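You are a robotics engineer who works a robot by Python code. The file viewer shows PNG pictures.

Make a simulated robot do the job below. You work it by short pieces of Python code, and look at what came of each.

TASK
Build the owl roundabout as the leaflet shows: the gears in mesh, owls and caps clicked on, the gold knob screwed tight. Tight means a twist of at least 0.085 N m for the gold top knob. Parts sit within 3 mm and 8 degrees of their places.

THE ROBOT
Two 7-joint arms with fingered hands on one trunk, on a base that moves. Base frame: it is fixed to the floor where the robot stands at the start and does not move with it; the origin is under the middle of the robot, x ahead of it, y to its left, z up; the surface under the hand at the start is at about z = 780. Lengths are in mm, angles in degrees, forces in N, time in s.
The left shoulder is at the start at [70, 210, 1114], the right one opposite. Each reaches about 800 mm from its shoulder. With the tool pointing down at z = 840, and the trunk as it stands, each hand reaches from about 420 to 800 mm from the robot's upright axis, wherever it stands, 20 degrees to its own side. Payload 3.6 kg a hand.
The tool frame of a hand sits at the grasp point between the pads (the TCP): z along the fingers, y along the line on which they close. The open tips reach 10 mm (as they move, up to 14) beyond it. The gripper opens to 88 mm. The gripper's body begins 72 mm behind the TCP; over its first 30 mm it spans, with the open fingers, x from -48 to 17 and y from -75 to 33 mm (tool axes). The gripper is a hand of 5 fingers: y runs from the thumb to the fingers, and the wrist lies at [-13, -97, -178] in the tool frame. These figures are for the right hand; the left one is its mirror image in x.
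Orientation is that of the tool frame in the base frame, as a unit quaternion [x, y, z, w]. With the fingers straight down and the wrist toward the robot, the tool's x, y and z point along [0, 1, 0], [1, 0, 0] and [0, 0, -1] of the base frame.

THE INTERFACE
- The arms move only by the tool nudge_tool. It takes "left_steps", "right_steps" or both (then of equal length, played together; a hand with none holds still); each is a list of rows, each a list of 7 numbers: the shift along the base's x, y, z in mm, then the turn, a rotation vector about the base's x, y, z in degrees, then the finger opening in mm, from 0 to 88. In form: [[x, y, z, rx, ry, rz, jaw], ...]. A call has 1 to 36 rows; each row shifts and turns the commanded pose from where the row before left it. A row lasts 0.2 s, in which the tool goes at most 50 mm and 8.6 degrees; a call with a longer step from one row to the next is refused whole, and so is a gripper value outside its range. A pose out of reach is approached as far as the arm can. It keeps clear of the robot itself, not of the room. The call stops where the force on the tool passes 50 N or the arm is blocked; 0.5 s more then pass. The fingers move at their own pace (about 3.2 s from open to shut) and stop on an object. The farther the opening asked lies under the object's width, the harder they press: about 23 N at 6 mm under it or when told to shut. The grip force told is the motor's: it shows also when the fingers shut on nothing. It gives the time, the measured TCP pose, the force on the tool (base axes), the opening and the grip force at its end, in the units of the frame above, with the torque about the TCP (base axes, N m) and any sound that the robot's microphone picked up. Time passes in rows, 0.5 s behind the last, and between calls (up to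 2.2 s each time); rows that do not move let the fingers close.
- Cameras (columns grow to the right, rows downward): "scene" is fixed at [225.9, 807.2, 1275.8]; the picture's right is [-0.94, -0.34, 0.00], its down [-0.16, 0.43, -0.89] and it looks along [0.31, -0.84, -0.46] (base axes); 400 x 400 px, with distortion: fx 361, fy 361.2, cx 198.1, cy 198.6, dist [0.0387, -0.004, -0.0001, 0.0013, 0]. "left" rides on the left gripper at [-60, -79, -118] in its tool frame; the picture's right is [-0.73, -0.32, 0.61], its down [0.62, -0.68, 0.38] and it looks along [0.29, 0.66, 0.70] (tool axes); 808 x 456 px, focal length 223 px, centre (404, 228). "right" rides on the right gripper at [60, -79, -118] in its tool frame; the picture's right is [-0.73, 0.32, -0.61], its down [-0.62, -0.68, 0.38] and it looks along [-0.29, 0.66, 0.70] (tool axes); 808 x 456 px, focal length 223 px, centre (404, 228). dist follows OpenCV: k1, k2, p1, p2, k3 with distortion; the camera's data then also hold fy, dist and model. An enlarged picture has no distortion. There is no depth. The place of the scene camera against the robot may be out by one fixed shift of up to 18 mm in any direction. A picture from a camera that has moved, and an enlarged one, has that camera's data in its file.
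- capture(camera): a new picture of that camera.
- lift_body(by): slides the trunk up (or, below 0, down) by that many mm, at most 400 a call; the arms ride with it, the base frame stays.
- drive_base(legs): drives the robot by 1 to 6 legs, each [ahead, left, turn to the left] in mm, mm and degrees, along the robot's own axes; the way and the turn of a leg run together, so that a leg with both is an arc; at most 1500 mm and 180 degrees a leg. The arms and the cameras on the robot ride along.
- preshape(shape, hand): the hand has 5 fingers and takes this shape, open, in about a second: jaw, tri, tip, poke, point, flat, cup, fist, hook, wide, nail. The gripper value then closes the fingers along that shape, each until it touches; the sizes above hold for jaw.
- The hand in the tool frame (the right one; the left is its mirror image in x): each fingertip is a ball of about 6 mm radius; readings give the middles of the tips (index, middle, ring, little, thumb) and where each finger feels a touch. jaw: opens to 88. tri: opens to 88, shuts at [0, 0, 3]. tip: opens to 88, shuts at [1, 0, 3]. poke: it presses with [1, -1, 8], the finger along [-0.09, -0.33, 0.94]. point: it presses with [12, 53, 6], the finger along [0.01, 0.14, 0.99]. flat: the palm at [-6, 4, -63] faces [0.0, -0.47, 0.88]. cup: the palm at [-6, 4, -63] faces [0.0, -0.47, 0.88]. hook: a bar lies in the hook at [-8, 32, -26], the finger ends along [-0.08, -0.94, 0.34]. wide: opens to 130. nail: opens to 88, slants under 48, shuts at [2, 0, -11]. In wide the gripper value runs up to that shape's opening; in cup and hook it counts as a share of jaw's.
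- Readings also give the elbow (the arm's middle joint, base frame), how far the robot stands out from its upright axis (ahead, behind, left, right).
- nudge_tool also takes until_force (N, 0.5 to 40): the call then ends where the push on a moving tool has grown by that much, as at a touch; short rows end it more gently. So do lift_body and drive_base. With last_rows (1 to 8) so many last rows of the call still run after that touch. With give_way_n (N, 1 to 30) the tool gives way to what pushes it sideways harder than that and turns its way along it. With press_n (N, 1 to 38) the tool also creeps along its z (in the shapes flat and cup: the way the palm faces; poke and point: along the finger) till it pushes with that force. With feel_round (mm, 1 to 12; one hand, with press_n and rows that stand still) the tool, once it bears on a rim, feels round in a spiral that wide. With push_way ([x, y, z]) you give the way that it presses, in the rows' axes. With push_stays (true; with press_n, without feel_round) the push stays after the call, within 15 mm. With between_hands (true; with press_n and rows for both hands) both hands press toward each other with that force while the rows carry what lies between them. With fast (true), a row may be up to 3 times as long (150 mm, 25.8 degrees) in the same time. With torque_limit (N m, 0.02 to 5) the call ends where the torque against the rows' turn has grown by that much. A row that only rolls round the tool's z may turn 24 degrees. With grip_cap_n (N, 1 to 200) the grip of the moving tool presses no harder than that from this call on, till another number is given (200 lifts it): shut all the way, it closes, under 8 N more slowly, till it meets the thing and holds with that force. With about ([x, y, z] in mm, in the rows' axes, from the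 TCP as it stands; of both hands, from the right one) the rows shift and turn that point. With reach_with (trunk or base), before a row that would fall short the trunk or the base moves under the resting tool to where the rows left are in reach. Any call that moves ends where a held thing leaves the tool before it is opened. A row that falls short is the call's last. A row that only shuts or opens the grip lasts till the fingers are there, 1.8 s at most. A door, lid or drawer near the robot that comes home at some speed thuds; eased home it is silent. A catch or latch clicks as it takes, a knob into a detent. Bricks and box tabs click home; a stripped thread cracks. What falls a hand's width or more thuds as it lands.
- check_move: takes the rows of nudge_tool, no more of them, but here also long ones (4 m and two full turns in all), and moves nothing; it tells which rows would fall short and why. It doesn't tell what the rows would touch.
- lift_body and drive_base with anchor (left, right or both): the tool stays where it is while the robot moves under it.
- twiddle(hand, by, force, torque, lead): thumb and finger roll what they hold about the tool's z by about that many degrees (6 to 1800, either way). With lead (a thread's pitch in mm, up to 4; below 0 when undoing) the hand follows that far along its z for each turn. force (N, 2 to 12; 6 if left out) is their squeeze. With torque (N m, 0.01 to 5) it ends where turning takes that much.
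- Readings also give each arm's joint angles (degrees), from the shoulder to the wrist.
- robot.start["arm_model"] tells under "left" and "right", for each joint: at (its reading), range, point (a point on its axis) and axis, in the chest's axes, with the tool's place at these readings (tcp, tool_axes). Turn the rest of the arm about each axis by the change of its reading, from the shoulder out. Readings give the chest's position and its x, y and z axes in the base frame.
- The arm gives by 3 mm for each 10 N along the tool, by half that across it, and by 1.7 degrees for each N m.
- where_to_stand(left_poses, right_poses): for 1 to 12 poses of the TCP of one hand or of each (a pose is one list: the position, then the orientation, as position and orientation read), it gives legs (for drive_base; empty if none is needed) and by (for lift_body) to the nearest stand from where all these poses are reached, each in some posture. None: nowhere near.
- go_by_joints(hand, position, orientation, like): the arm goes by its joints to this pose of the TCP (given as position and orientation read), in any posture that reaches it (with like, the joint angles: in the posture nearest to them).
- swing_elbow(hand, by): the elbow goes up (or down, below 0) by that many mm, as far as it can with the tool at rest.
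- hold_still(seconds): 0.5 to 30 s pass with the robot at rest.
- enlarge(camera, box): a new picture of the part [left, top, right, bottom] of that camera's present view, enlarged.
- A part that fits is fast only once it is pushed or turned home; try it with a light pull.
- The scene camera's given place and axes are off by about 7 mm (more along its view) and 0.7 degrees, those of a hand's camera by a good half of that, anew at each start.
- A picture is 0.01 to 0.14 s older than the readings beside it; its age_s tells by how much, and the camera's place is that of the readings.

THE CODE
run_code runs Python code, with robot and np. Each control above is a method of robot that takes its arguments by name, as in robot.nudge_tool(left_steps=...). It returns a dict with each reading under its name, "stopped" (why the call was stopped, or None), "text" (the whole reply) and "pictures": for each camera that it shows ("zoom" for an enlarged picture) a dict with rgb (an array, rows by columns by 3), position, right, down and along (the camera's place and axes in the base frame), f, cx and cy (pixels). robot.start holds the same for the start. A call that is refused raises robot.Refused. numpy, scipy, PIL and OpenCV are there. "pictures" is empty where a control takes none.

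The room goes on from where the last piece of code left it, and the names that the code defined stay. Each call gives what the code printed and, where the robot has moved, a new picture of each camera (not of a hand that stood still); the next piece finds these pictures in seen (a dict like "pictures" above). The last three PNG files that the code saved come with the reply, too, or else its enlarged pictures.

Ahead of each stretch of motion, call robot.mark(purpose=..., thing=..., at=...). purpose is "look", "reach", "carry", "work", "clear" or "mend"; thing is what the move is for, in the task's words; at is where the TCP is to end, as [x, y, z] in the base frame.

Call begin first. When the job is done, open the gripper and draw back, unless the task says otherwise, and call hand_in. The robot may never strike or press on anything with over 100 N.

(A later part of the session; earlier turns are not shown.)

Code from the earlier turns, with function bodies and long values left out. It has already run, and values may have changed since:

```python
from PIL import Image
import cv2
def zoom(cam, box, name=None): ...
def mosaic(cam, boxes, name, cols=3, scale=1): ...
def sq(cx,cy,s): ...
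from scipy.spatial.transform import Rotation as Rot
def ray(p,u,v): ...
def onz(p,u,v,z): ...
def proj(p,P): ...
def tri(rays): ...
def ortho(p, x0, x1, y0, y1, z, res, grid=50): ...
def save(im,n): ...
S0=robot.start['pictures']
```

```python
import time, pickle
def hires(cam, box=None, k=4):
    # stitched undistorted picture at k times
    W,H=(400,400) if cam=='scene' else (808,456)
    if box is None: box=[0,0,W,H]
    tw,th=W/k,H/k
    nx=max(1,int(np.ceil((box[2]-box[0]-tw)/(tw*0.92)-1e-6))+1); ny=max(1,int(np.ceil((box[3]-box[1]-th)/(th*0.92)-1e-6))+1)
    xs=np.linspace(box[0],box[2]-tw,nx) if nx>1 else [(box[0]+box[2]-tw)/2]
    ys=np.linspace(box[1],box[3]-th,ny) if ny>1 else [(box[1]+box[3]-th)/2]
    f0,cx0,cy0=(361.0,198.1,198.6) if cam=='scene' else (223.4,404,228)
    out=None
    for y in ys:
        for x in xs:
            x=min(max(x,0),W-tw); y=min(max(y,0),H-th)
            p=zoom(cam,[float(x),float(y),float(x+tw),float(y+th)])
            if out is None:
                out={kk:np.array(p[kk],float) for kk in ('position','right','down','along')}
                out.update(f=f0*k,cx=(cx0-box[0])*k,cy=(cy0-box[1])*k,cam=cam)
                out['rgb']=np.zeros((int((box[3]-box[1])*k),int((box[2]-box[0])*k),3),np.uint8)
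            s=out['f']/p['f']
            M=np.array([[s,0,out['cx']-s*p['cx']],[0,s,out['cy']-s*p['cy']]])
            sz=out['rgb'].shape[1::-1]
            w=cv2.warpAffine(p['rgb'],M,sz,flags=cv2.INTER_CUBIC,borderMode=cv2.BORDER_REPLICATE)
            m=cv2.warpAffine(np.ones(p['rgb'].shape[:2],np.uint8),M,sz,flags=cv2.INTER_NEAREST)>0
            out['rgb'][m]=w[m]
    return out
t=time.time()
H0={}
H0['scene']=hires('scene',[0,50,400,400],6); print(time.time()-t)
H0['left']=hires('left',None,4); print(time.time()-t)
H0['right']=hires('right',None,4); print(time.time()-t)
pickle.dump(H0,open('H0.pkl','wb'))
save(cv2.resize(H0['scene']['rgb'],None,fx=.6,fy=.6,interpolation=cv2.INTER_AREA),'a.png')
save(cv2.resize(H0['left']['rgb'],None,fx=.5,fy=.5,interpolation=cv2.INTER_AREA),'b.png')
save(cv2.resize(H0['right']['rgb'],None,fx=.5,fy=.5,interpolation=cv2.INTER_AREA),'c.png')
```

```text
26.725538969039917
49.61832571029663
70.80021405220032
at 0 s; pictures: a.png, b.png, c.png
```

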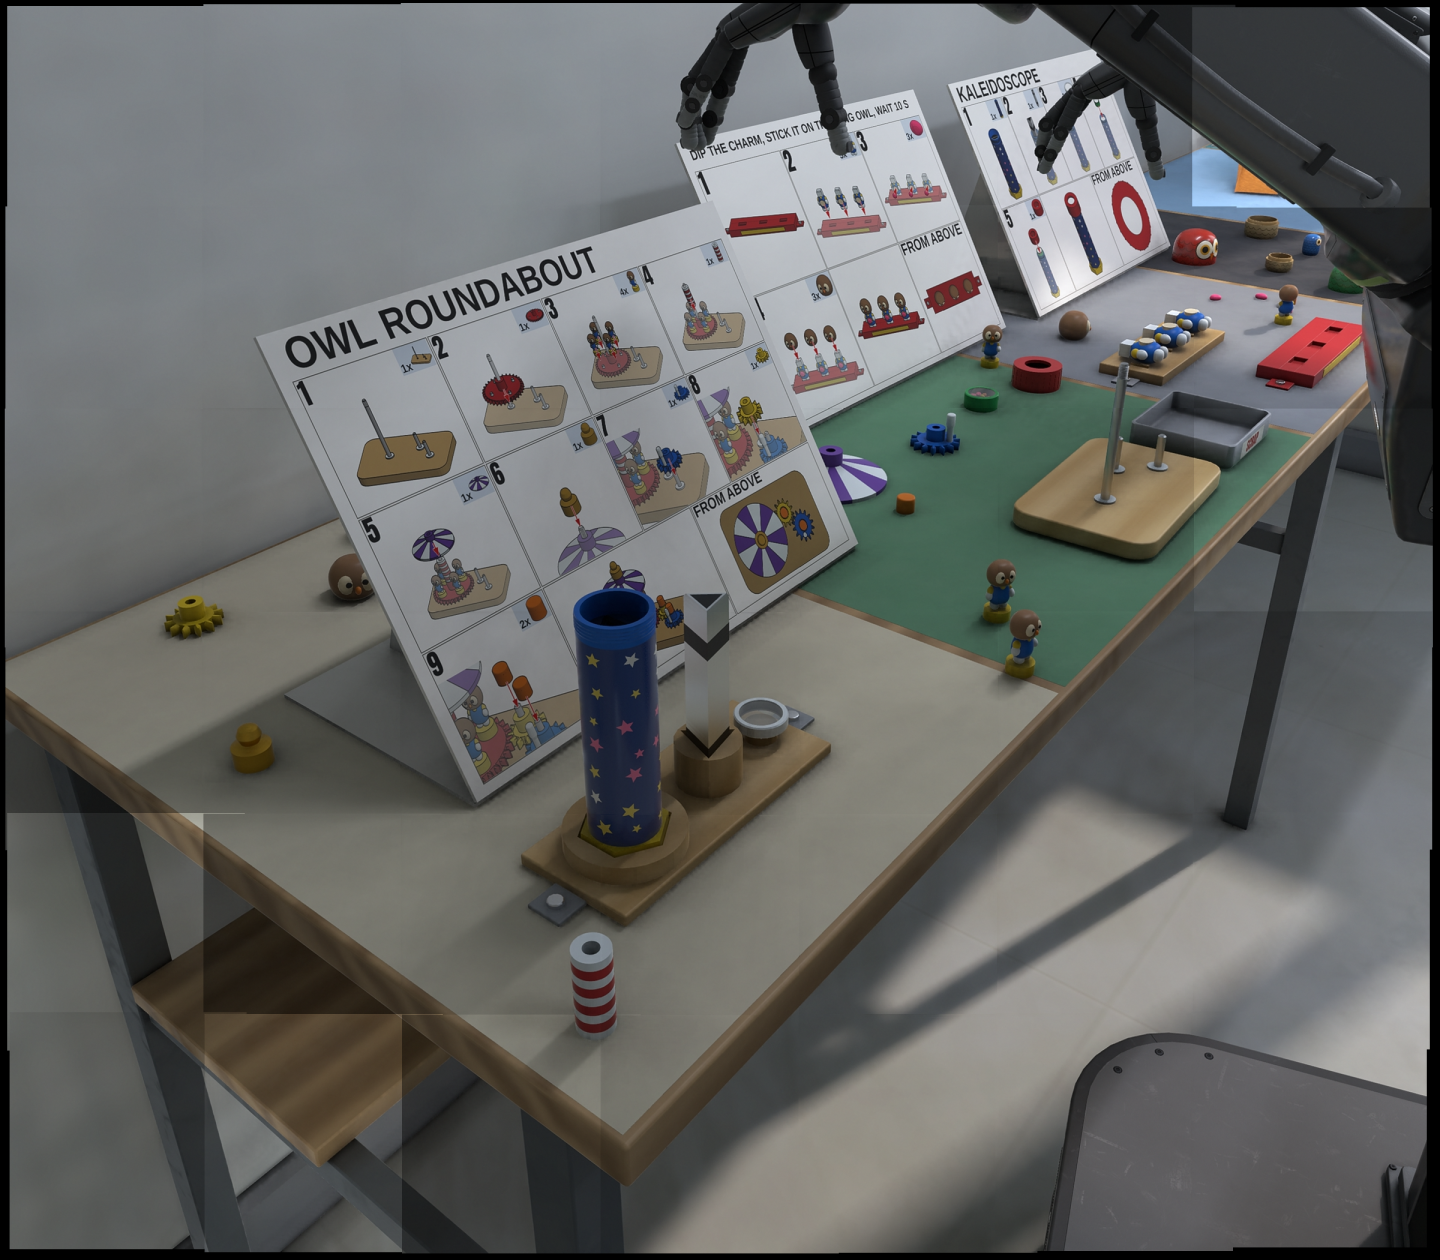

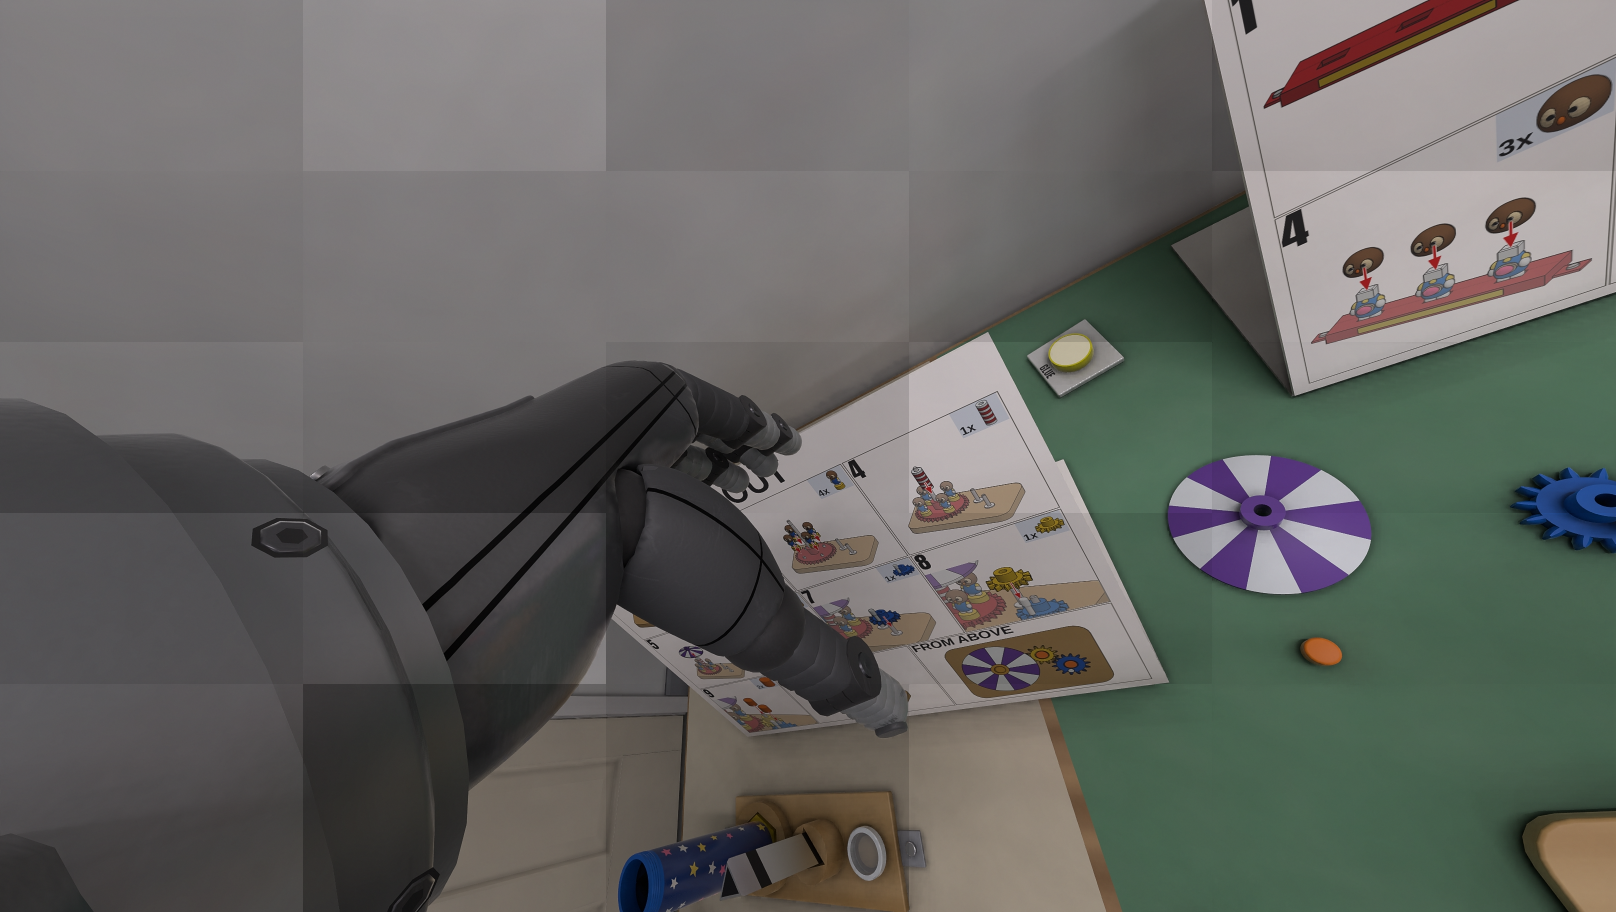

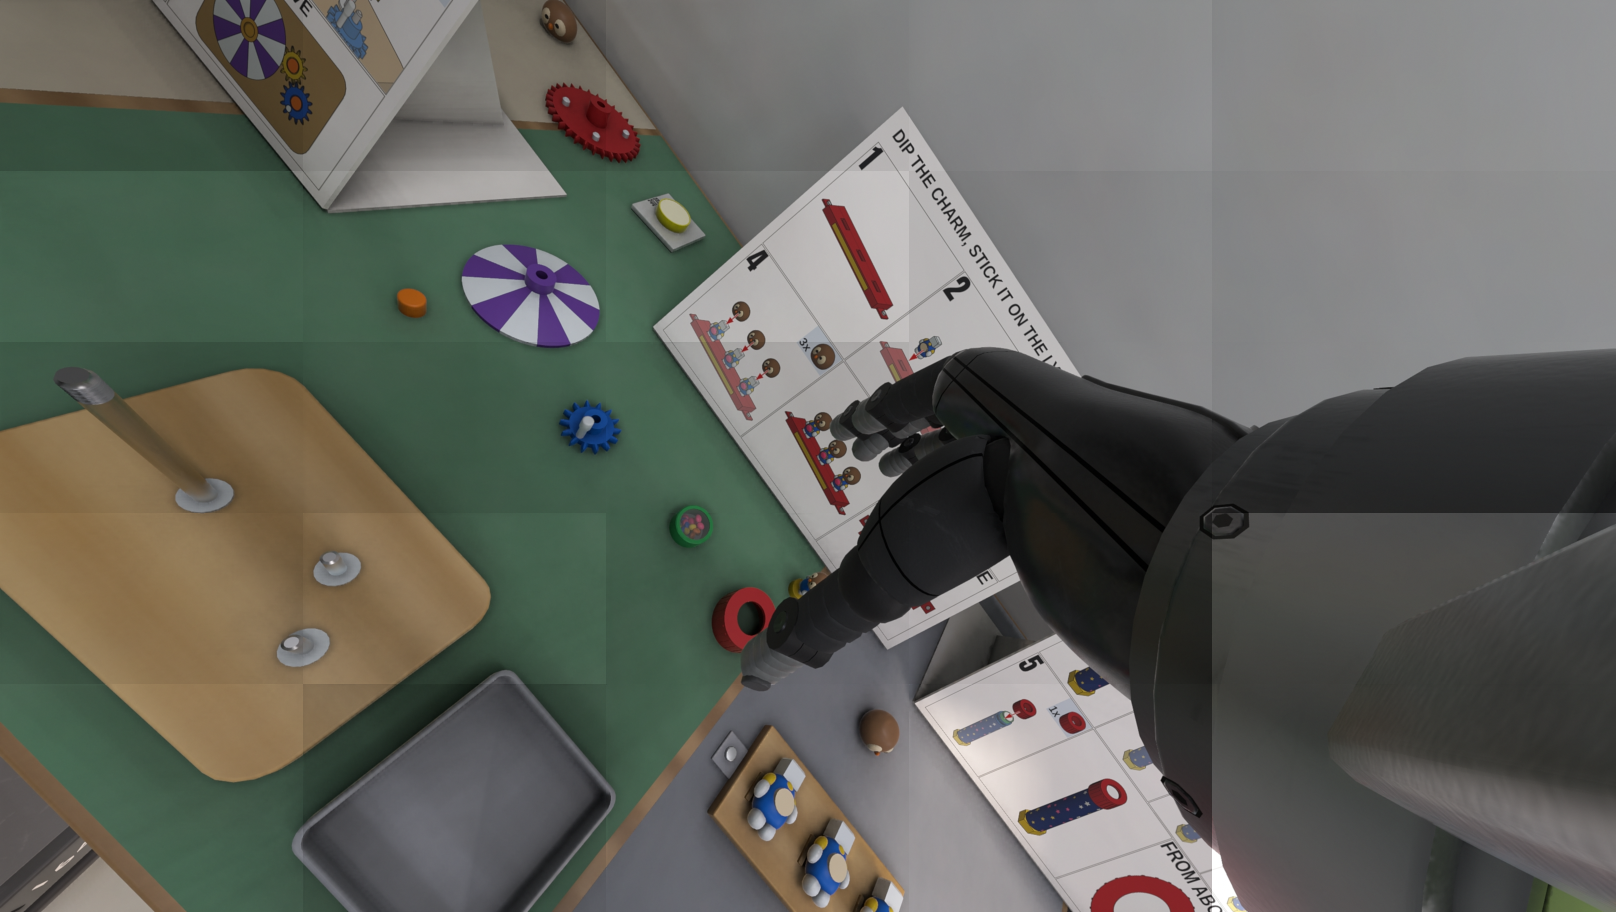

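```python
from scipy.optimize import least_squares
st=robot.start
def pose(r,h): return np.array(r[h+'_position'],float), Rot.from_quat(r[h+'_orientation'])
def tips_w(r,h):
    p,R=pose(r,h); return p+R.apply(np.array(r[h+'_fingertips']))
def crop(p,cx,cy,w,h=None,s=1):
    h=h or w
    x0=int(round(cx-w/2));y0=int(round(cy-h/2))
    M=np.array([[s,0,-x0*s],[0,s,-y0*s]],float)
    q=dict(p); q['rgb']=cv2.warpAffine(p['rgb'],M,(int(w*s),int(h*s)),flags=cv2.INTER_CUBIC if s>=1 else cv2.INTER_AREA)
    q['f']=p['f']*s;q['cx']=(p['cx']-x0)*s;q['cy']=(p['cy']-y0)*s
    return q
def ball(p,im,P,r,col=(0,255,0)):
    P=np.array(P,float); d=P-p['position']; d/=np.linalg.norm(d)
    a=np.cross(d,[0.3,0.2,1]);a/=np.linalg.norm(a);b=np.cross(d,a)
    t=np.linspace(0,2*np.pi,50)
    poly(p,im,P+r*(np.outer(np.cos(t),a)+np.outer(np.sin(t),b)),col)
def poly(p,im,Ps,col=(0,255,0)):
    uv=proj(p,Ps); cv2.polylines(im,[np.round(uv*16).astype(np.int32)],False,col,1,cv2.LINE_AA,4)
def bright(im,g=0.6): return (255*(im/255.)**g).astype(np.uint8)
def tile(ims,cols):
    h=max(i.shape[0] for i in ims); w=max(i.shape[1] for i in ims)
    rows=(len(ims)+cols-1)//cols
    M=np.zeros((rows*h,cols*w,3),np.uint8)
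    for k,i in enumerate(ims): M[(k//cols)*h:(k//cols)*h+i.shape[0],(k%cols)*w:(k%cols)*w+i.shape[1]]=i
    return M
ims=[]
for h in ('left','right'):
    T=tips_w(st,h)
    for cam,idx,w in ((h,0,300),(h,4,300),('scene',None,400 if h=='left' else 300)):
        c=proj(H0[cam],T[idx] if idx is not None else (T[1]+T[4])/2)
        q=crop(H0[cam],*c,w,s=400/w); im=bright(q['rgb'])
        for P in T: ball(q,im,P,6)
        ims.append(im)
    p,R=pose(st,h)
    print(h,R.inv().apply(H0[h]['position']-p),[R.inv().apply(H0[h][k]).round(4).tolist() for k in ('right','down','along')])
save(tile(ims,3),'a.png')
print(repr(st['left_orientation']),st['left_position'])
```

```text
left [ -59.23  -80.27 -116.87] [[-0.7258, -0.3237, 0.6069], [0.6237, -0.682, 0.3819], [0.2903, 0.6558, 0.6969]]
right [  61.   -77.8 -118.1] [[-0.7277, 0.3234, -0.6047], [-0.6228, -0.6809, 0.3852], [-0.2872, 0.657, 0.697]]
[0.707, 0.707, 0.0, -0.001] [520.4, -65.0, 1114.6]
at 0 s; pictures: a.png
```

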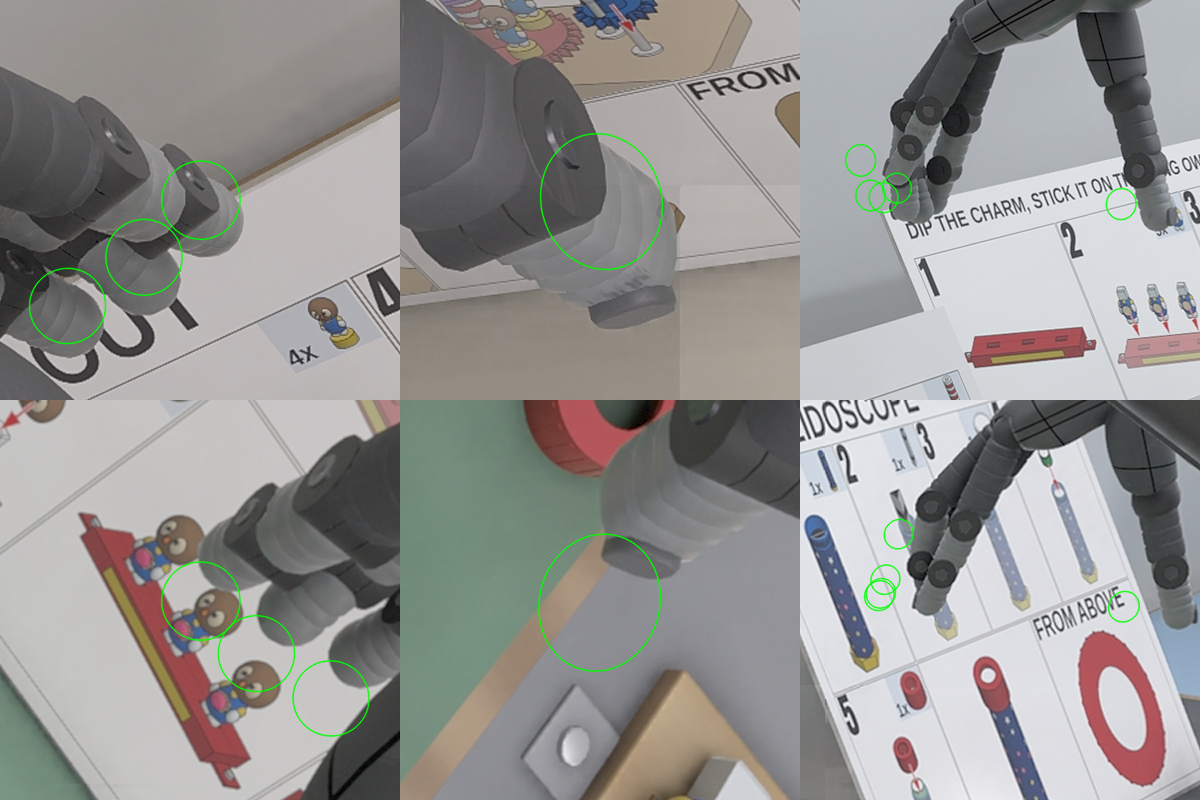

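```python
OBS=[]  # (name, camdata, cam, u, v, sigma_px)
KNOWN={}
def cd(p): return {k:p[k] for k in ('position','right','down','along','f','cx','cy','cam')}
def add(p,d,s=1,sig=1.5):
    for n,(u,v) in d.items(): OBS.append((n,cd(p),u/s,v/s,sig/s))
add(H0['scene'],dict(canopy=(831,450),cap1=(905,497),blue=(936,428),crank=(951,415),shaft_t=(1124,365),shaft_w=(1105,498),pinb_t=(1162,435),pinb_w=(1157,467),
  oBR=(858,546),oBL=(476,802),oTR=(716,200),dTL=(676,143),dBR=(1004,324),kBL=(1037,316),redring=(1037,363),greenring=(981,393),head=(1074,325),lens=(761,712),screw=(795,714),tube=(615,607)),0.6,1.2)
add(H0['left'],dict(canopy=(1263,510),cap1=(1323,652),blue=(1605,500),oBR=(1168,682),oTR=(989,332),oBL=(750,736),dBL=(1294,395),glue=(1071,350),g1=(1027,356),g2=(1085,319),g3=(1124,357),g4=(1060,395),foot=(1063,460),lens=(866,853),screw=(911,849),tube=(637,888)),0.5,1.2)
add(H0['right'],dict(canopy=(541,274),cap1=(411,299),blue=(595,420),crank=(583,430),shaft_t=(72,377),shaft_w=(204,495),pinb_t=(290,643),pinb_w=(303,647),oBR=(325,209),foot=(566,195),dBL=(654,327),dTL=(902,107),dBR=(887,649),kBL=(916,704),glue=(674,213),g1=(632,205),g2=(669,194),g3=(704,234),g4=(672,250),redring=(750,618),greenring=(692,524),head=(879,731)),0.5,1.2)
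for h,picks in (('left',[(0,300,{0:(207,220),1:(143,277),2:(68,318)}),(4,300,{4:(215,248)}),(None,400,{4:(357,214),1:(118,207)})]),('right',[(0,300,{0:(236,152),1:(297,207),2:(365,249)}),(4,300,{4:(260,97)}),(None,300,{4:(380,213),0:(127,198)})])):
    T=tips_w(st,h)
    for idx,w,pk in picks:
        cam=h if idx is not None else 'scene'
        c=proj(H0[cam],T[idx] if idx is not None else (T[1]+T[4])/2)
        q=crop(H0[cam],*c,w,s=400/w)
        for i,uv in pk.items():
            add(q,{f'{h}{i}_0':uv},1,5 if cam!='scene' else 3); KNOWN[f'{h}{i}_0']=(T[i],0.8)
CAL={c:np.zeros(6) for c in ('scene','left','right')}
def corr(p,cal=None):
    if p.get('corrected'): p=dict(p,**p['raw'])
    c=(cal or CAL)[p['cam']]
    A=np.stack([p['right'],p['down'],p['along']],1)
    q=dict(p); q['raw']={k:p[k] for k in ('position','right','down','along')}
    q['position']=p['position']+A@c[:3]
    B=A@Rot.from_rotvec(np.radians(c[3:])).as_matrix()
    q['right'],q['down'],q['along']=B.T; q['corrected']=True
    return q
def cd(p):
    if p.get('corrected'): p=dict(p,**p['raw'])
    return {k:p[k] for k in ('position','right','down','along','f','cx','cy','cam')}
EXTRA=[lambda P:(P['shaft_t'][:2]-P['shaft_w'][:2])/0.3, lambda P:(P['pinb_t'][:2]-P['pinb_w'][:2])/0.3,
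       lambda P:np.array([P[n][2]-P['oBR'][2] for n in ('oBL','dBL','dBR','kBL')])/1.0, lambda P:np.array([P['shaft_w'][2]-P['pinb_w'][2]])/0.2]
def bundle(verbose=True):
    global CAL,PTS
    names=sorted({o[0] for o in OBS}); cams=['scene','left','right']
    x0=[CAL[c] for c in cams]
    for n in names:
        x0.append(KNOWN[n][0] if n in KNOWN else tri([ray(corr(o[1]),o[2],o[3]) for o in OBS if o[0]==n])[0])
    x0=np.concatenate(x0)
    def un(x): return {c:x[6*i:6*i+6] for i,c in enumerate(cams)},{n:x[18+3*i:21+3*i] for i,n in enumerate(names)}
    def res(x):
        cal,P=un(x); r=[]; cache={}
        for n,p,u,v,s in OBS:
            k=(p['cam'],p['f'],p['cx'],p['cy'],tuple(p['position']))
            if k not in cache: cache[k]=corr(p,cal)
            r.append((proj(cache[k],P[n])-[u,v])/s)
        for n,(Q,s) in KNOWN.items():
            if n in P: r.append((P[n]-Q)/s)
        for e in EXTRA: r.append(e(P))
        r.append(cal['scene']/[12,12,15,.7,.7,.7]); r.append(cal['left']/[4,4,6,.4,.4,.4]); r.append(cal['right']/[4,4,6,.4,.4,.4])
        return np.concatenate(r)
    s=least_squares(res,x0,loss='soft_l1',f_scale=2)
    CAL,PTS=un(s.x)
    for c in cams: print(c,CAL[c])
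    r=res(s.x)[:2*len(OBS)].reshape(-1,2)
    print('rms',np.sqrt((r**2).mean()),[(o[0],o[1]['cam'],e.round(1).tolist()) for o,e in zip(OBS,r) if np.abs(e).max()>2])
    if verbose: print({n:PTS[n].round(1).tolist() for n in names if n not in KNOWN})
bundle()
```

```text
scene [ -1.73 -10.11  -1.72  -0.34  -0.9    0.09]
left [-0.89 -3.16  2.9  -0.13  0.13  0.1 ]
right [-4.49  6.25 -8.48 -0.27 -0.59  0.05]
rms 4.0467897131341175 [('crank', 'scene', [4.2, 1.7]), ('g1', 'left', [0.1, 4.6]), ('g2', 'left', [0.2, 3.0]), ('g3', 'left', [-0.1, -3.1]), ('g4', 'left', [-0.1, -5.0]), ('g1', 'right', [27.9, -0.5]), ('g2', 'right', [19.3, -0.5]), ('g3', 'right', [-25.6, 0.5]), ('g4', 'right', [-19.0, 0.5])]
{'blue': [444.9, -348.4, 798.9], 'canopy': [517.4, -238.9, 811.5], 'cap1': [438.0, -200.7, 793.5], 'crank': [426.0, -349.0, 813.0], 'dBL': [577.8, -323.5, 785.5], 'dBR': [441.1, -717.5, 785.9], 'dTL': [718.3, -372.9, 1045.3], 'foot': [640.0, -174.6, 785.2], 'g1': [763.7, -223.4, 771.3], 'g2': [703.8, -261.8, 849.2], 'g3': [677.1, -271.6, 812.5], 'g4': [744.6, -235.9, 713.1], 'glue': [719.4, -250.2, 803.5], 'greenring': [421.9, -463.9, 795.6], 'head': [361.1, -719.6, 795.9], 'kBL': [409.5, -772.6, 785.1], 'lens': [445.8, 162.0, 806.5], 'oBL': [585.1, 280.3, 785.2], 'oBR': [458.7, -117.6, 785.2], 'oTR': [599.5, -163.5, 1046.9], 'pinb_t': [239.5, -328.0, 829.6], 'pinb_w': [239.6, -327.9, 799.8], 'redring': [378.4, -546.5, 805.3], 'screw': [434.5, 130.0, 786.6], 'shaft_t': [276.0, -243.3, 919.3], 'shaft_w': [276.0, -243.2, 799.8], 'tube': [485.5, 282.2, 942.4]}
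at 0 s; pictures: none, as the robot has not moved
```

```python
ren={'g1':'g4','g2':'g1','g3':'g2','g4':'g3'}
OBS=[((ren.get(o[0],o[0]) if o[1]['cam']=='right' else o[0]),)+o[1:] for o in OBS if o[0]!='crank']
bundle()
HS,HL,HR=[corr(H0[c]) for c in ('scene','left','right')]
def sideview(p,P,w=80,h=80,res=0.2,zc=None,grid=10,g=0.7):
    # vertical plane through P facing camera; horizontal coordinate s to the picture's right
    P=np.array(P,float); d=P-p['position']; d[2]=0; d/=np.linalg.norm(d); e=np.array([d[1],-d[0],0])
    ss=np.arange(-w/2,w/2,res); zs=np.arange(h/2,-h/2,-res)
    Z,Sx=np.meshgrid(zs,ss,indexing='ij')
    uv=proj(p,P+Sx[...,None]*e+Z[...,None]*np.array([0,0,1.])).astype(np.float32)
    im=bright(cv2.remap(p['rgb'],uv[...,0],uv[...,1],cv2.INTER_CUBIC),g)
    if grid:
        ov=im.copy()
        for z in np.arange(np.ceil((P[2]-h/2)/grid)*grid,P[2]+h/2,grid):
            r=int(round((P[2]+h/2-z)/res)); cv2.line(ov,(0,r),(im.shape[1],r),(255,255,0),1)
            for I in (im,ov): cv2.putText(I,'%g'%z,(2,r-2),0,0.35,(255,255,0),1)
        for s in np.arange(np.ceil(-w/2/grid)*grid,w/2,grid):
            c=int(round((s+w/2)/res)); cv2.line(ov,(c,0),(c,im.shape[0]),(255,255,0) if s else (255,0,0),1)
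        im=cv2.addWeighted(im,0.75,ov,0.25,0)
    return im
ZT=782
sp=lambda u,v,z: onz(HS,u/.6,v/.6,z)
G=dict(owlA=sp(996,617,ZT),owlB=sp(1019,671,ZT),owlC=sp(990,364,ZT),owlD=sp(1283,321,ZT),sleeve=sp(595,1024,ZT),knob=sp(253,760,ZT),yellow=sp(191,600,798.9))
for k,v in G.items(): print(k,v)
ims=[sideview(HS,G[k]+[0,0,28],50,80) for k in ('owlA','owlB','owlC','owlD','sleeve')]
ims+=[sideview(HS,[*P[:2],810],50,80) for P in (G['knob'],G['yellow'],PTS['blue'],PTS['cap1'],PTS['canopy'])]
save(tile(ims,5),'a.png')
save(ortho(HR,170,870,-800,0,ZT,0.8,50),'b.png')
```

```text
scene [-0.48 -9.39 -3.77 -0.33 -0.97  0.04]
left [-0.8  -3.55  2.79 -0.24  0.11  0.11]
right [-4.8   6.23 -8.81 -0.28 -0.53 -0.06]
rms 0.47491980904288245 []
{'blue': [444.9, -348.5, 798.4], 'canopy': [517.3, -238.9, 811.0], 'cap1': [437.7, -200.7, 792.9], 'dBL': [577.8, -323.5, 784.8], 'dBR': [441.8, -719.1, 785.2], 'dTL': [718.8, -372.4, 1045.2], 'foot': [640.1, -174.3, 784.2], 'g1': [756.9, -223.4, 789.5], 'g2': [745.1, -283.9, 792.5], 'g3': [686.0, -276.3, 788.7], 'g4': [694.3, -214.8, 789.6], 'glue': [719.6, -249.9, 802.7], 'greenring': [422.1, -464.3, 795.2], 'head': [361.6, -721.2, 795.3], 'kBL': [410.3, -774.6, 784.4], 'lens': [445.2, 162.7, 806.0], 'oBL': [584.6, 281.4, 784.6], 'oBR': [458.4, -117.6, 784.5], 'oTR': [599.6, -163.4, 1046.7], 'pinb_t': [239.2, -328.3, 829.3], 'pinb_w': [239.2, -328.3, 799.3], 'redring': [378.6, -547.2, 804.9], 'screw': [433.8, 130.7, 786.2], 'shaft_t': [275.5, -243.5, 919.2], 'shaft_w': [275.6, -243.5, 799.4], 'tube': [484.8, 283.2, 942.1]}
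owlA [331.54 -45.49 782.  ]
owlB [303.63  21.8  782.  ]
owlC [ 434.91 -590.9   782.  ]
owlD [ 128.41 -861.42  782.  ]
sleeve [446.55 405.9  782.  ]
knob [740.94 291.52 782.  ]
yellow [894.26 164.97 798.9 ]
at 0 s; pictures: a.png, b.png
```

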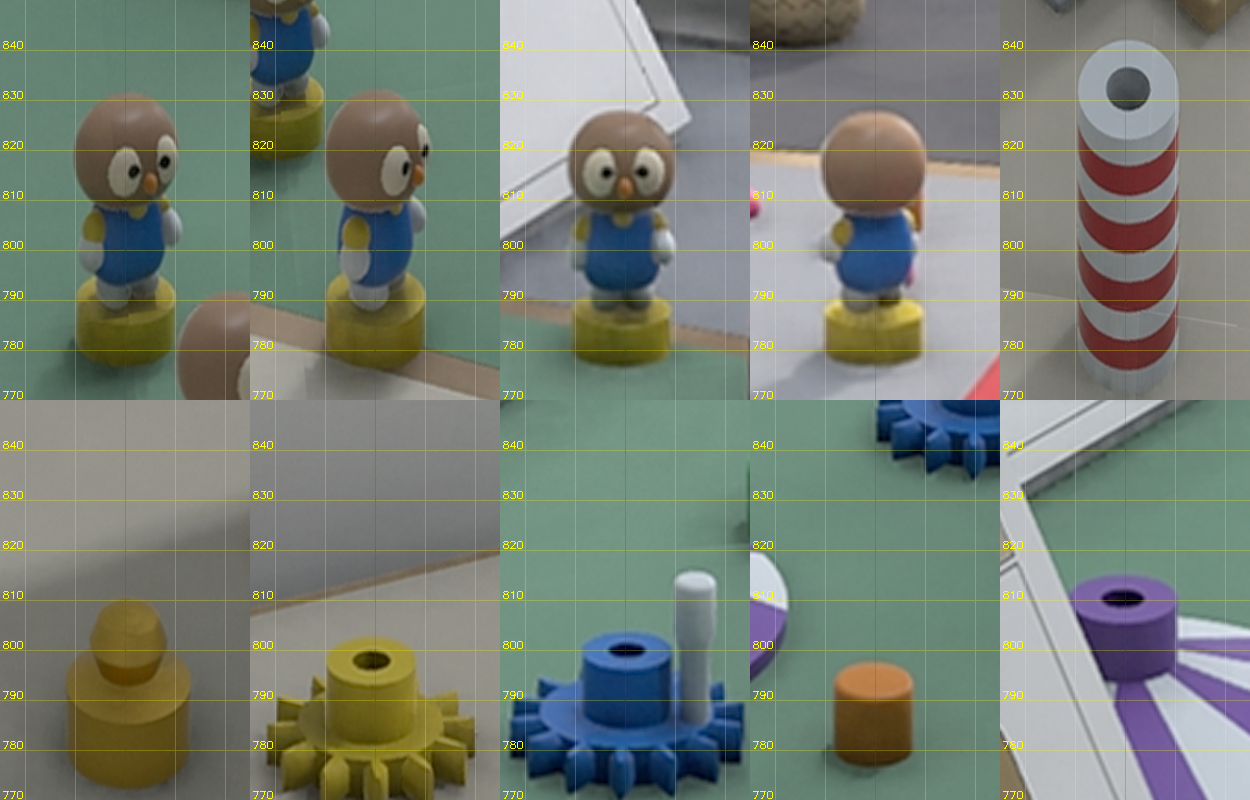

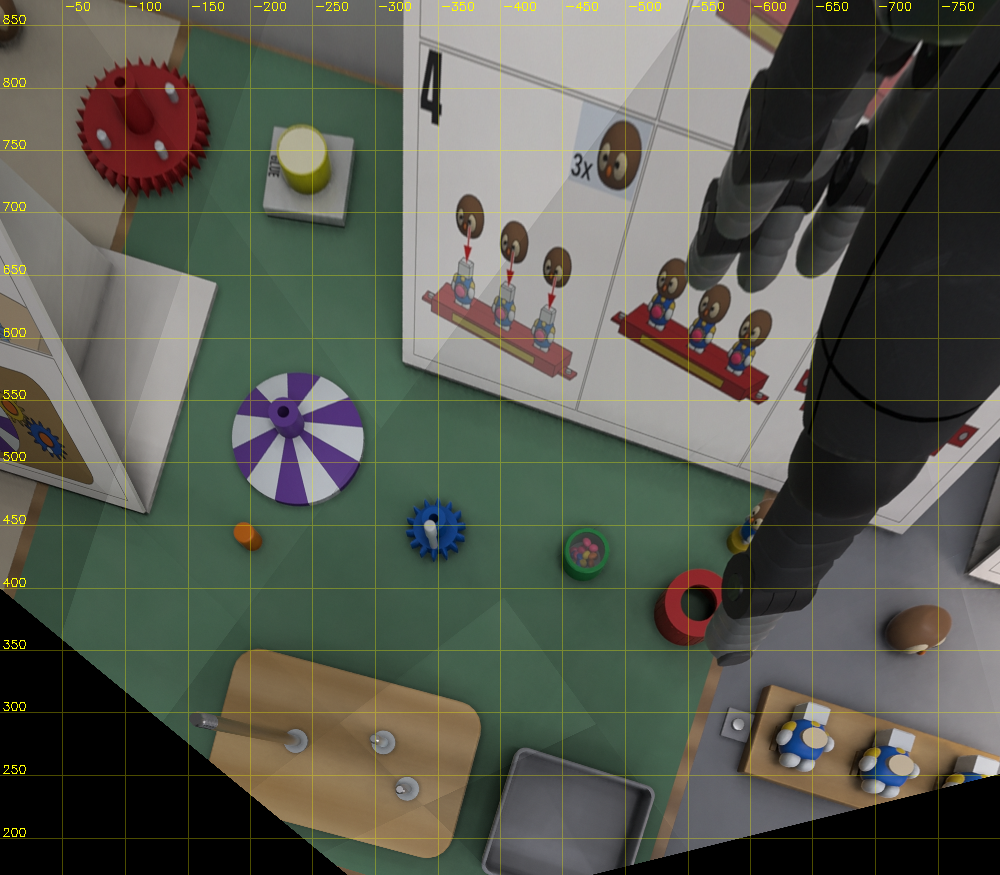

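```python
AM=st['arm_model']
def fk(h,q):
    m=AM[h]; R=np.eye(3); t=np.zeros(3); pts=[]; axs=[]
    for i in range(7):
        a=np.array(m['axis'][i]); a/=np.linalg.norm(a); p=np.array(m['point'][i])
        pts.append(R@p+t); axs.append(R@a)
        th=np.radians(q[i]-m['at'][i]); K=np.array([[0,-a[2],a[1]],[a[2],0,-a[0]],[-a[1],a[0],0]])
        Ri=np.eye(3)+np.sin(th)*K+(1-np.cos(th))*K@K
        t=t+R@(p-Ri@p); R=R@Ri
    return R@np.array(m['tcp'])+t, R@np.array(m['tool_axes']).T, np.array(pts), np.array(axs)
e1=sp(627,1138,780); e2=sp(1059,694,780); e3=sp(1365,392,780); e4=sp(8,688,780); e5=sp(8,660,780); e6=sp(338,519,780)
print(e1,e2,e3,e4,e5,e6)
d=e1-e3; TH=-np.degrees(np.arctan2(d[0],d[1])); print('table heading',TH)
U=np.array([np.cos(np.radians(TH)),np.sin(np.radians(TH)),0]); V=np.array([-U[1],U[0],0]); Z=np.array([0,0,1.])
def T(P): P=np.asarray(P,float); return np.stack([P@U,P@V,P@Z],-1)
def W(u,v,z): return u*U+v*V+z*Z
print('edges',T(np.array([e1,e2,e3,e4,e5,e6])))
print('leg',T(sp(1247,829,0)),T(sp(1224,821,0)),T(sp(1254,812,0)))
for z in (200,250,300,350): print('base',z,sp(1048,1240,z),sp(1072,1110,z),sp(1110,1048,z),sp(1200,1037,z),sp(1420,1095,z))
for k,v in {**G,**{n:PTS[n] for n in PTS if n not in KNOWN}}.items(): print(k,T(v).round(0),end='; ')
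p=corr(hires('scene',[180,0,400,200],2))
im=bright(p['rgb'])
for h in ('left','right'):
    _,_,pts,_=fk(h,st[h+'_joint angles']); pts=pts+np.array(st['chest position'])
    for P in pts[3:]: ball(p,im,P,40)
    ball(p,im,H0[h]['position'],20,(255,0,0))
save(cv2.resize(im,None,fx=2,fy=2,interpolation=cv2.INTER_CUBIC),'a.png')
```

```text
[406.3  457.22 780.  ] [273.89  37.71 780.  ] [  48.26 -643.45  780.  ] [956.28 281.91 780.  ] [985.19 254.69 780.  ] [896.15 -17.03 780.  ]
table heading -18.019773466782063
edges [[ 244.94  560.48  780.  ]
 [ 248.79  120.59  780.  ]
 [ 244.94 -596.96  780.  ]
 [ 822.16  563.9   780.  ]
 [ 858.08  546.96  780.  ]
 [ 857.47  261.02  780.  ]]
leg [ 309.49 -831.53    0.  ] [ 342.63 -828.37    0.  ] [ 314.64 -877.03    0.  ]
base 200 [220.78  20.02 200.  ] [ 218.35 -124.73  200.  ] [ 191.57 -214.4   200.  ] [ 106.07 -261.45  200.  ] [ -99.51 -262.6   200.  ]
base 250 [221.05  56.24 250.  ] [218.74 -81.85 250.  ] [ 193.18 -167.4   250.  ] [ 111.62 -212.27  250.  ] [ -84.49 -213.37  250.  ]
base 300 [221.32  92.45 300.  ] [219.12 -38.97 300.  ] [ 194.8  -120.39  300.  ] [ 117.17 -163.1   300.  ] [ -69.47 -164.15  300.  ]
base 350 [221.59 128.66 350.  ] [219.5    3.91 350.  ] [196.41 -73.38 350.  ] [ 122.73 -113.92  350.  ] [ -54.45 -114.92  350.  ]
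owlA [329.  59. 782.]; owlB [282. 115. 782.]; owlC [ 596. -427.  782.]; owlD [ 389. -779.  782.]; sleeve [299. 524. 782.]; knob [614. 506. 782.]; yellow [799. 434. 799.]; blue [ 531. -194.  798.]; canopy [566. -67. 811.]; cap1 [478. -55. 793.]; dBL [ 650. -129.  785.]; dBR [ 643. -547.  785.]; dTL [ 799. -132. 1045.]; foot [663.  32. 784.]; g1 [789.  22. 790.]; g2 [796. -39. 792.]; g3 [738. -51. 789.]; g4 [727.  11. 790.]; glue [762. -15. 803.]; greenring [ 545. -311.  795.]; head [ 567. -574.  795.]; kBL [ 630. -610.  784.]; lens [373. 292. 806.]; oBL [469. 448. 785.]; oBR [472.  30. 785.]; oTR [ 621.   30. 1047.]; pinb_t [ 329. -238.  829.]; pinb_w [ 329. -238.  799.]; redring [ 529. -403.  805.]; screw [372. 258. 786.]; shaft_t [ 337. -146.  919.]; shaft_w [ 337. -146.  799.]; tube [373. 419. 942.];
at 0 s; pictures: a.png
```

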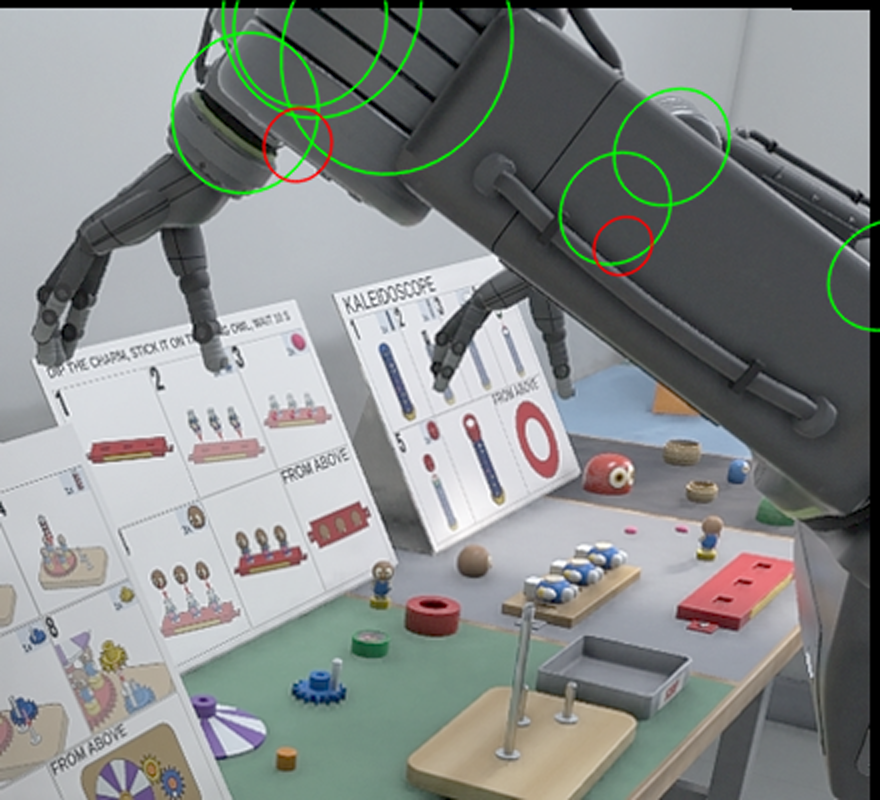

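```python
for px in ((1398,540),(1365,330),(1385,480),(1390,1170)):
    o,d=ray(HS,px[0]/.6,px[1]/.6); print('torso',[ (o+d*(y-o[1])/d[1]).round(0) for y in (60,0,-60)])
print('shelf',[T(sp(320,1160,z)).round(0) for z in (200,300,400)],[T(sp(135,988,z)).round(0) for z in (200,300,400)])
# red gear: hole in right ortho at px(120,82)
Pg=np.array([870-82*.8,-120*.8,ZT]); o=HR['position']
for z in (802,804,806): print('red hole',o+(Pg-o)*(z-o[2])/(ZT-o[2]))
R0=Rot.from_matrix(np.array([[0,1,0],[1,0,0],[0,0,-1.]]).T)
def Rtool(h,yaw,lean=0,pitch=0):
    # yaw: heading of tool y against the table normal; lean: hand leans to its little-finger side
    s=1 if h=='right' else -1
    return Rot.from_euler('z',yaw+TH,degrees=True)*Rot.from_euler('y',pitch,degrees=True)*Rot.from_euler('x',s*lean,degrees=True)*R0
print(Rtool('right',18,25).inv().apply([0,0,1]))
def stand(u,v,phi,zc=1113.5): return (W(u,v,zc),Rot.from_euler('z',phi+TH,degrees=True))
def ik(h,P,R,ch,q0,it=60):
    c,Rc=ch; Pl=Rc.inv().apply(P-c); Rl=(Rc.inv()*R).as_matrix()
    lo,hi=np.array(AM[h]['range']).T; q=np.clip(np.array(q0,float),lo,hi)
    for k in range(it):
        p,Rm,pts,axs=fk(h,q)
        e=np.r_[Pl-p,200*Rot.from_matrix(Rl@Rm.T).as_rotvec()]
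        if np.linalg.norm(e)<0.3: break
        J=np.vstack([np.cross(axs,p-pts).T,200*axs.T]); free=np.ones(7,bool)
        for _ in range(3):
            Jf=J*free; dq=np.degrees(Jf.T@np.linalg.solve(Jf@Jf.T+100*np.eye(6),e))
            b=((q>=hi-1e-6)&(dq>0))|((q<=lo+1e-6)&(dq<0))
            if not b.any(): break
            free&=~b
        q=np.clip(q+dq*min(1,15/max(1e-9,np.abs(dq).max())),lo,hi)
    return q,np.linalg.norm(e)
def spheres(h,q,ch):
    c,Rc=ch; p,Rm,pts,_=fk(h,q); s=1 if h=='right' else -1
    out=[]
    for t in np.linspace(0,1,7): out.append([*(pts[1]*(1-t)+pts[3]*t),50])
    for t in np.linspace(0,1,12): out.append([*(pts[3]*(1-t)+pts[5]*t),45])
    out.append([*pts[6],42])
    for x,y,z,r in ((-13,-40,-105,35),(-14,-10,-85,33),(-14,20,-62,33),(60,-79,-118,22),(0,-40,-50,16)):
        out.append([*(p+Rm@[s*x,y,z]),r])
    out=np.array(out); out[:,:3]=T(c+Rc.apply(out[:,:3])); return out
def d_leaf(X,u0,v0,v1):
    a=np.array([151,0,262.]);L=np.linalg.norm(a);a/=L
    D=X-[u0,0,785]; t=np.clip(D@a,0,L); C=np.array([u0,0,785])+t[:,None]*a; C[:,1]=np.clip(X[:,1],v0,v1)
    return np.linalg.norm(X-C,axis=1)-3
def d_box(X,lo,hi): return np.linalg.norm(X-np.clip(X,lo,hi),axis=1)
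def d_cyl(X,u,v,r,zt): return np.hypot(np.maximum(np.hypot(X[:,0]-u,X[:,1]-v)-r,0),np.maximum(X[:,2]-zt,0))
OBST=dict(owlleaf=lambda X:d_leaf(X,471,30,448),prop=lambda X:d_box(X,[560,100,780],[665,380,900]),dip=lambda X:d_leaf(X,647,-548,-130),kal=lambda X:d_leaf(X,630,-1030,-610),
  wall=lambda X:865-X[:,0],table=lambda X:d_box(X,[245,-2000,740],[860,563,780]),tube=lambda X:d_cyl(X,373,419,24,943),prism=lambda X:d_cyl(X,373,350,18,935),shaft=lambda X:d_cyl(X,337,-146,4,920))
def clear(h,q,ch,skip=()):
    S=spheres(h,q,ch); r={k:(f(S[:,:3])-S[:,3]) for k,f in OBST.items() if k not in skip}
    k=min(r,key=lambda k:r[k].min()); return round(float(r[k].min())),k,int(r[k].argmin())
qR0=st['right_joint angles']; qL0=st['left_joint angles']
Pred=np.array([767,-114,797.])
print(T(Pred))
qs=[20,50,60,60,60,-30,0]
out=[]
for u in (0,50,90):
  for v in (-200,-100,0):
    for phi in (18,35,50):
      for yaw in (20,40,60):
        ch=stand(u,v,phi)
        q,e=ik('right',Pred,Rtool('right',yaw,25),ch,qs)
        if e<1: out.append((clear('right',q,ch),u,v,phi,yaw,q.round(0).tolist()))
out.sort(key=lambda o:-o[0][0])
for o in out[:25]: print(o)
```

```text
torso [array([100.,  60., 941.]), array([ 90.,   0., 913.]), array([ 80., -60., 885.])]
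torso [array([ 142.,   60., 1060.]), array([ 135.,   -0., 1042.]), array([ 128.,  -60., 1023.])]
torso [array([115.,  60., 976.]), array([106.,   0., 951.]), array([ 96., -60., 926.])]
torso [array([  1.,  60., 449.]), array([-17.,   0., 381.]), array([-35., -60., 314.])]
shelf [array([775., 442., 200.]), array([701., 478., 300.]), array([626., 515., 400.])] [array([1110.,  440.,  200.]), array([1005.,  476.,  300.]), array([900., 513., 400.])]
red hole [ 774.02 -111.95  802.  ]
red hole [ 770.99 -113.55  804.  ]
red hole [ 767.95 -115.15  806.  ]
[ 0.42 -0.   -0.91]
[764.64 128.86 797.  ]
((27, 'wall', 22), 0, -100, 50, 40, [56.0, 32.0, -2.0, 28.0, 54.0, -59.0, -19.0])
((27, 'wall', 22), 0, 0, 50, 40, [39.0, 41.0, 5.0, 47.0, 62.0, -67.0, -17.0])
((27, 'wall', 22), 50, -200, 50, 40, [56.0, 21.0, -4.0, 33.0, 44.0, -56.0, -6.0])
((27, 'wall', 22), 50, -100, 35, 40, [59.0, 14.0, -11.0, 30.0, 48.0, -58.0, -13.0])
((27, 'wall', 22), 50, -100, 50, 40, [37.0, 32.0, 1.0, 59.0, 51.0, -65.0, -2.0])
((27, 'wall', 22), 50, 0, 35, 40, [45.0, 26.0, -8.0, 53.0, 55.0, -67.0, -10.0])
((27, 'wall', 22), 50, 0, 50, 40, [23.0, 40.0, 11.0, 69.0, 61.0, -69.0, -5.0])
((27, 'wall', 22), 90, -200, 50, 40, [44.0, 21.0, -3.0, 55.0, 40.0, -62.0, 5.0])
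((27, 'wall', 22), 90, -100, 35, 40, [46.0, 15.0, -11.0, 55.0, 44.0, -64.0, -0.0])
((27, 'wall', 22), 90, -100, 50, 40, [29.0, 31.0, 3.0, 74.0, 48.0, -68.0, 6.0])
((27, 'wall', 22), 90, 0, 18, 40, [54.0, 6.0, -18.0, 42.0, 51.0, -64.0, -12.0])
((27, 'wall', 22), 90, 0, 35, 40, [35.0, 27.0, -6.0, 70.0, 53.0, -70.0, -2.0])
((27, 'wall', 22), 90, 0, 50, 40, [14.0, 38.0, 15.0, 83.0, 58.0, -71.0, 1.0])
((24, 'wall', 22), 50, -100, 50, 60, [54.0, 33.0, -8.0, 32.0, 66.0, -71.0, -33.0])
((24, 'wall', 22), 50, 0, 50, 60, [37.0, 44.0, 0.0, 49.0, 74.0, -77.0, -31.0])
((24, 'wall', 22), 90, -200, 50, 60, [59.0, 22.0, -11.0, 27.0, 59.0, -64.0, -27.0])
((24, 'wall', 22), 90, -100, 35, 60, [63.0, 14.0, -17.0, 23.0, 62.0, -67.0, -33.0])
((24, 'wall', 22), 90, -100, 50, 60, [39.0, 35.0, -5.0, 56.0, 66.0, -73.0, -20.0])
((24, 'wall', 22), 90, 0, 35, 60, [47.0, 28.0, -13.0, 50.0, 68.0, -76.0, -27.0])
((24, 'wall', 22), 90, 0, 50, 60, [24.0, 44.0, 5.0, 67.0, 74.0, -77.0, -22.0])
((16, 'prop', 23), 0, -100, 50, 20, [42.0, 27.0, 7.0, 53.0, 32.0, -59.0, 14.0])
((16, 'prop', 23), 0, 0, 50, 20, [28.0, 36.0, 14.0, 66.0, 43.0, -64.0, 11.0])
((16, 'prop', 23), 50, -200, 50, 20, [46.0, 15.0, 5.0, 52.0, 17.0, -58.0, 23.0])
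((16, 'prop', 23), 50, -100, 35, 20, [47.0, 10.0, -3.0, 53.0, 23.0, -59.0, 17.0])
((16, 'prop', 23), 50, -100, 50, 20, [31.0, 24.0, 9.0, 73.0, 28.0, -66.0, 22.0])
at 0 s; pictures: none, as the robot has not moved
```

```python
LOG=[]
def show(r,hands=('left','right')):
    global last
    last=r; LOG.append({k:v for k,v in r.items() if k!='pictures'})
    for ln in r['text'].split('\n'):
        if any(ln.startswith(o+'_') for o in ('left','right') if o not in hands): continue
        if ln.startswith(('chest axes','trunk travel','stands out')) or '_shape' in ln or '_elbow' in ln: continue
        print(ln)
    if r['stopped']: print('STOPPED:',r['stopped'])
robot.mark(purpose='reach',thing='red gear',at=Pred.tolist())
show(robot.preshape(shape='tri',hand='right'),['right'])
```

```text
clock: 0.9
right_position: [331.9, -454.6, 1032.9]
right_orientation: [0.707, 0.707, 0.0, -0.002]
right_force: [0.1, -0.2, -0.1]
right_wrist_torque: [-0.01, 0.01, 0.02]
right_finger_gap: 86.3
right_grip_force: 0.1
right_fingertips: [[7.5, 48.2, 2.1], [-6.9, 50.5, 3.0], [-21.4, -7.1, -41.8], [-31.0, -6.5, -47.4], [-0.3, -49.6, 0.5]]
right_joint angles: [-66.4, 65.6, 95.1, 127.2, 90.1, -81.0, 13.0]
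robot x, y, heading: [1.7, -2.5, 0.2]
chest position: [1.7, -1.6, 1113.5]
at 1 s; pictures: scene
```

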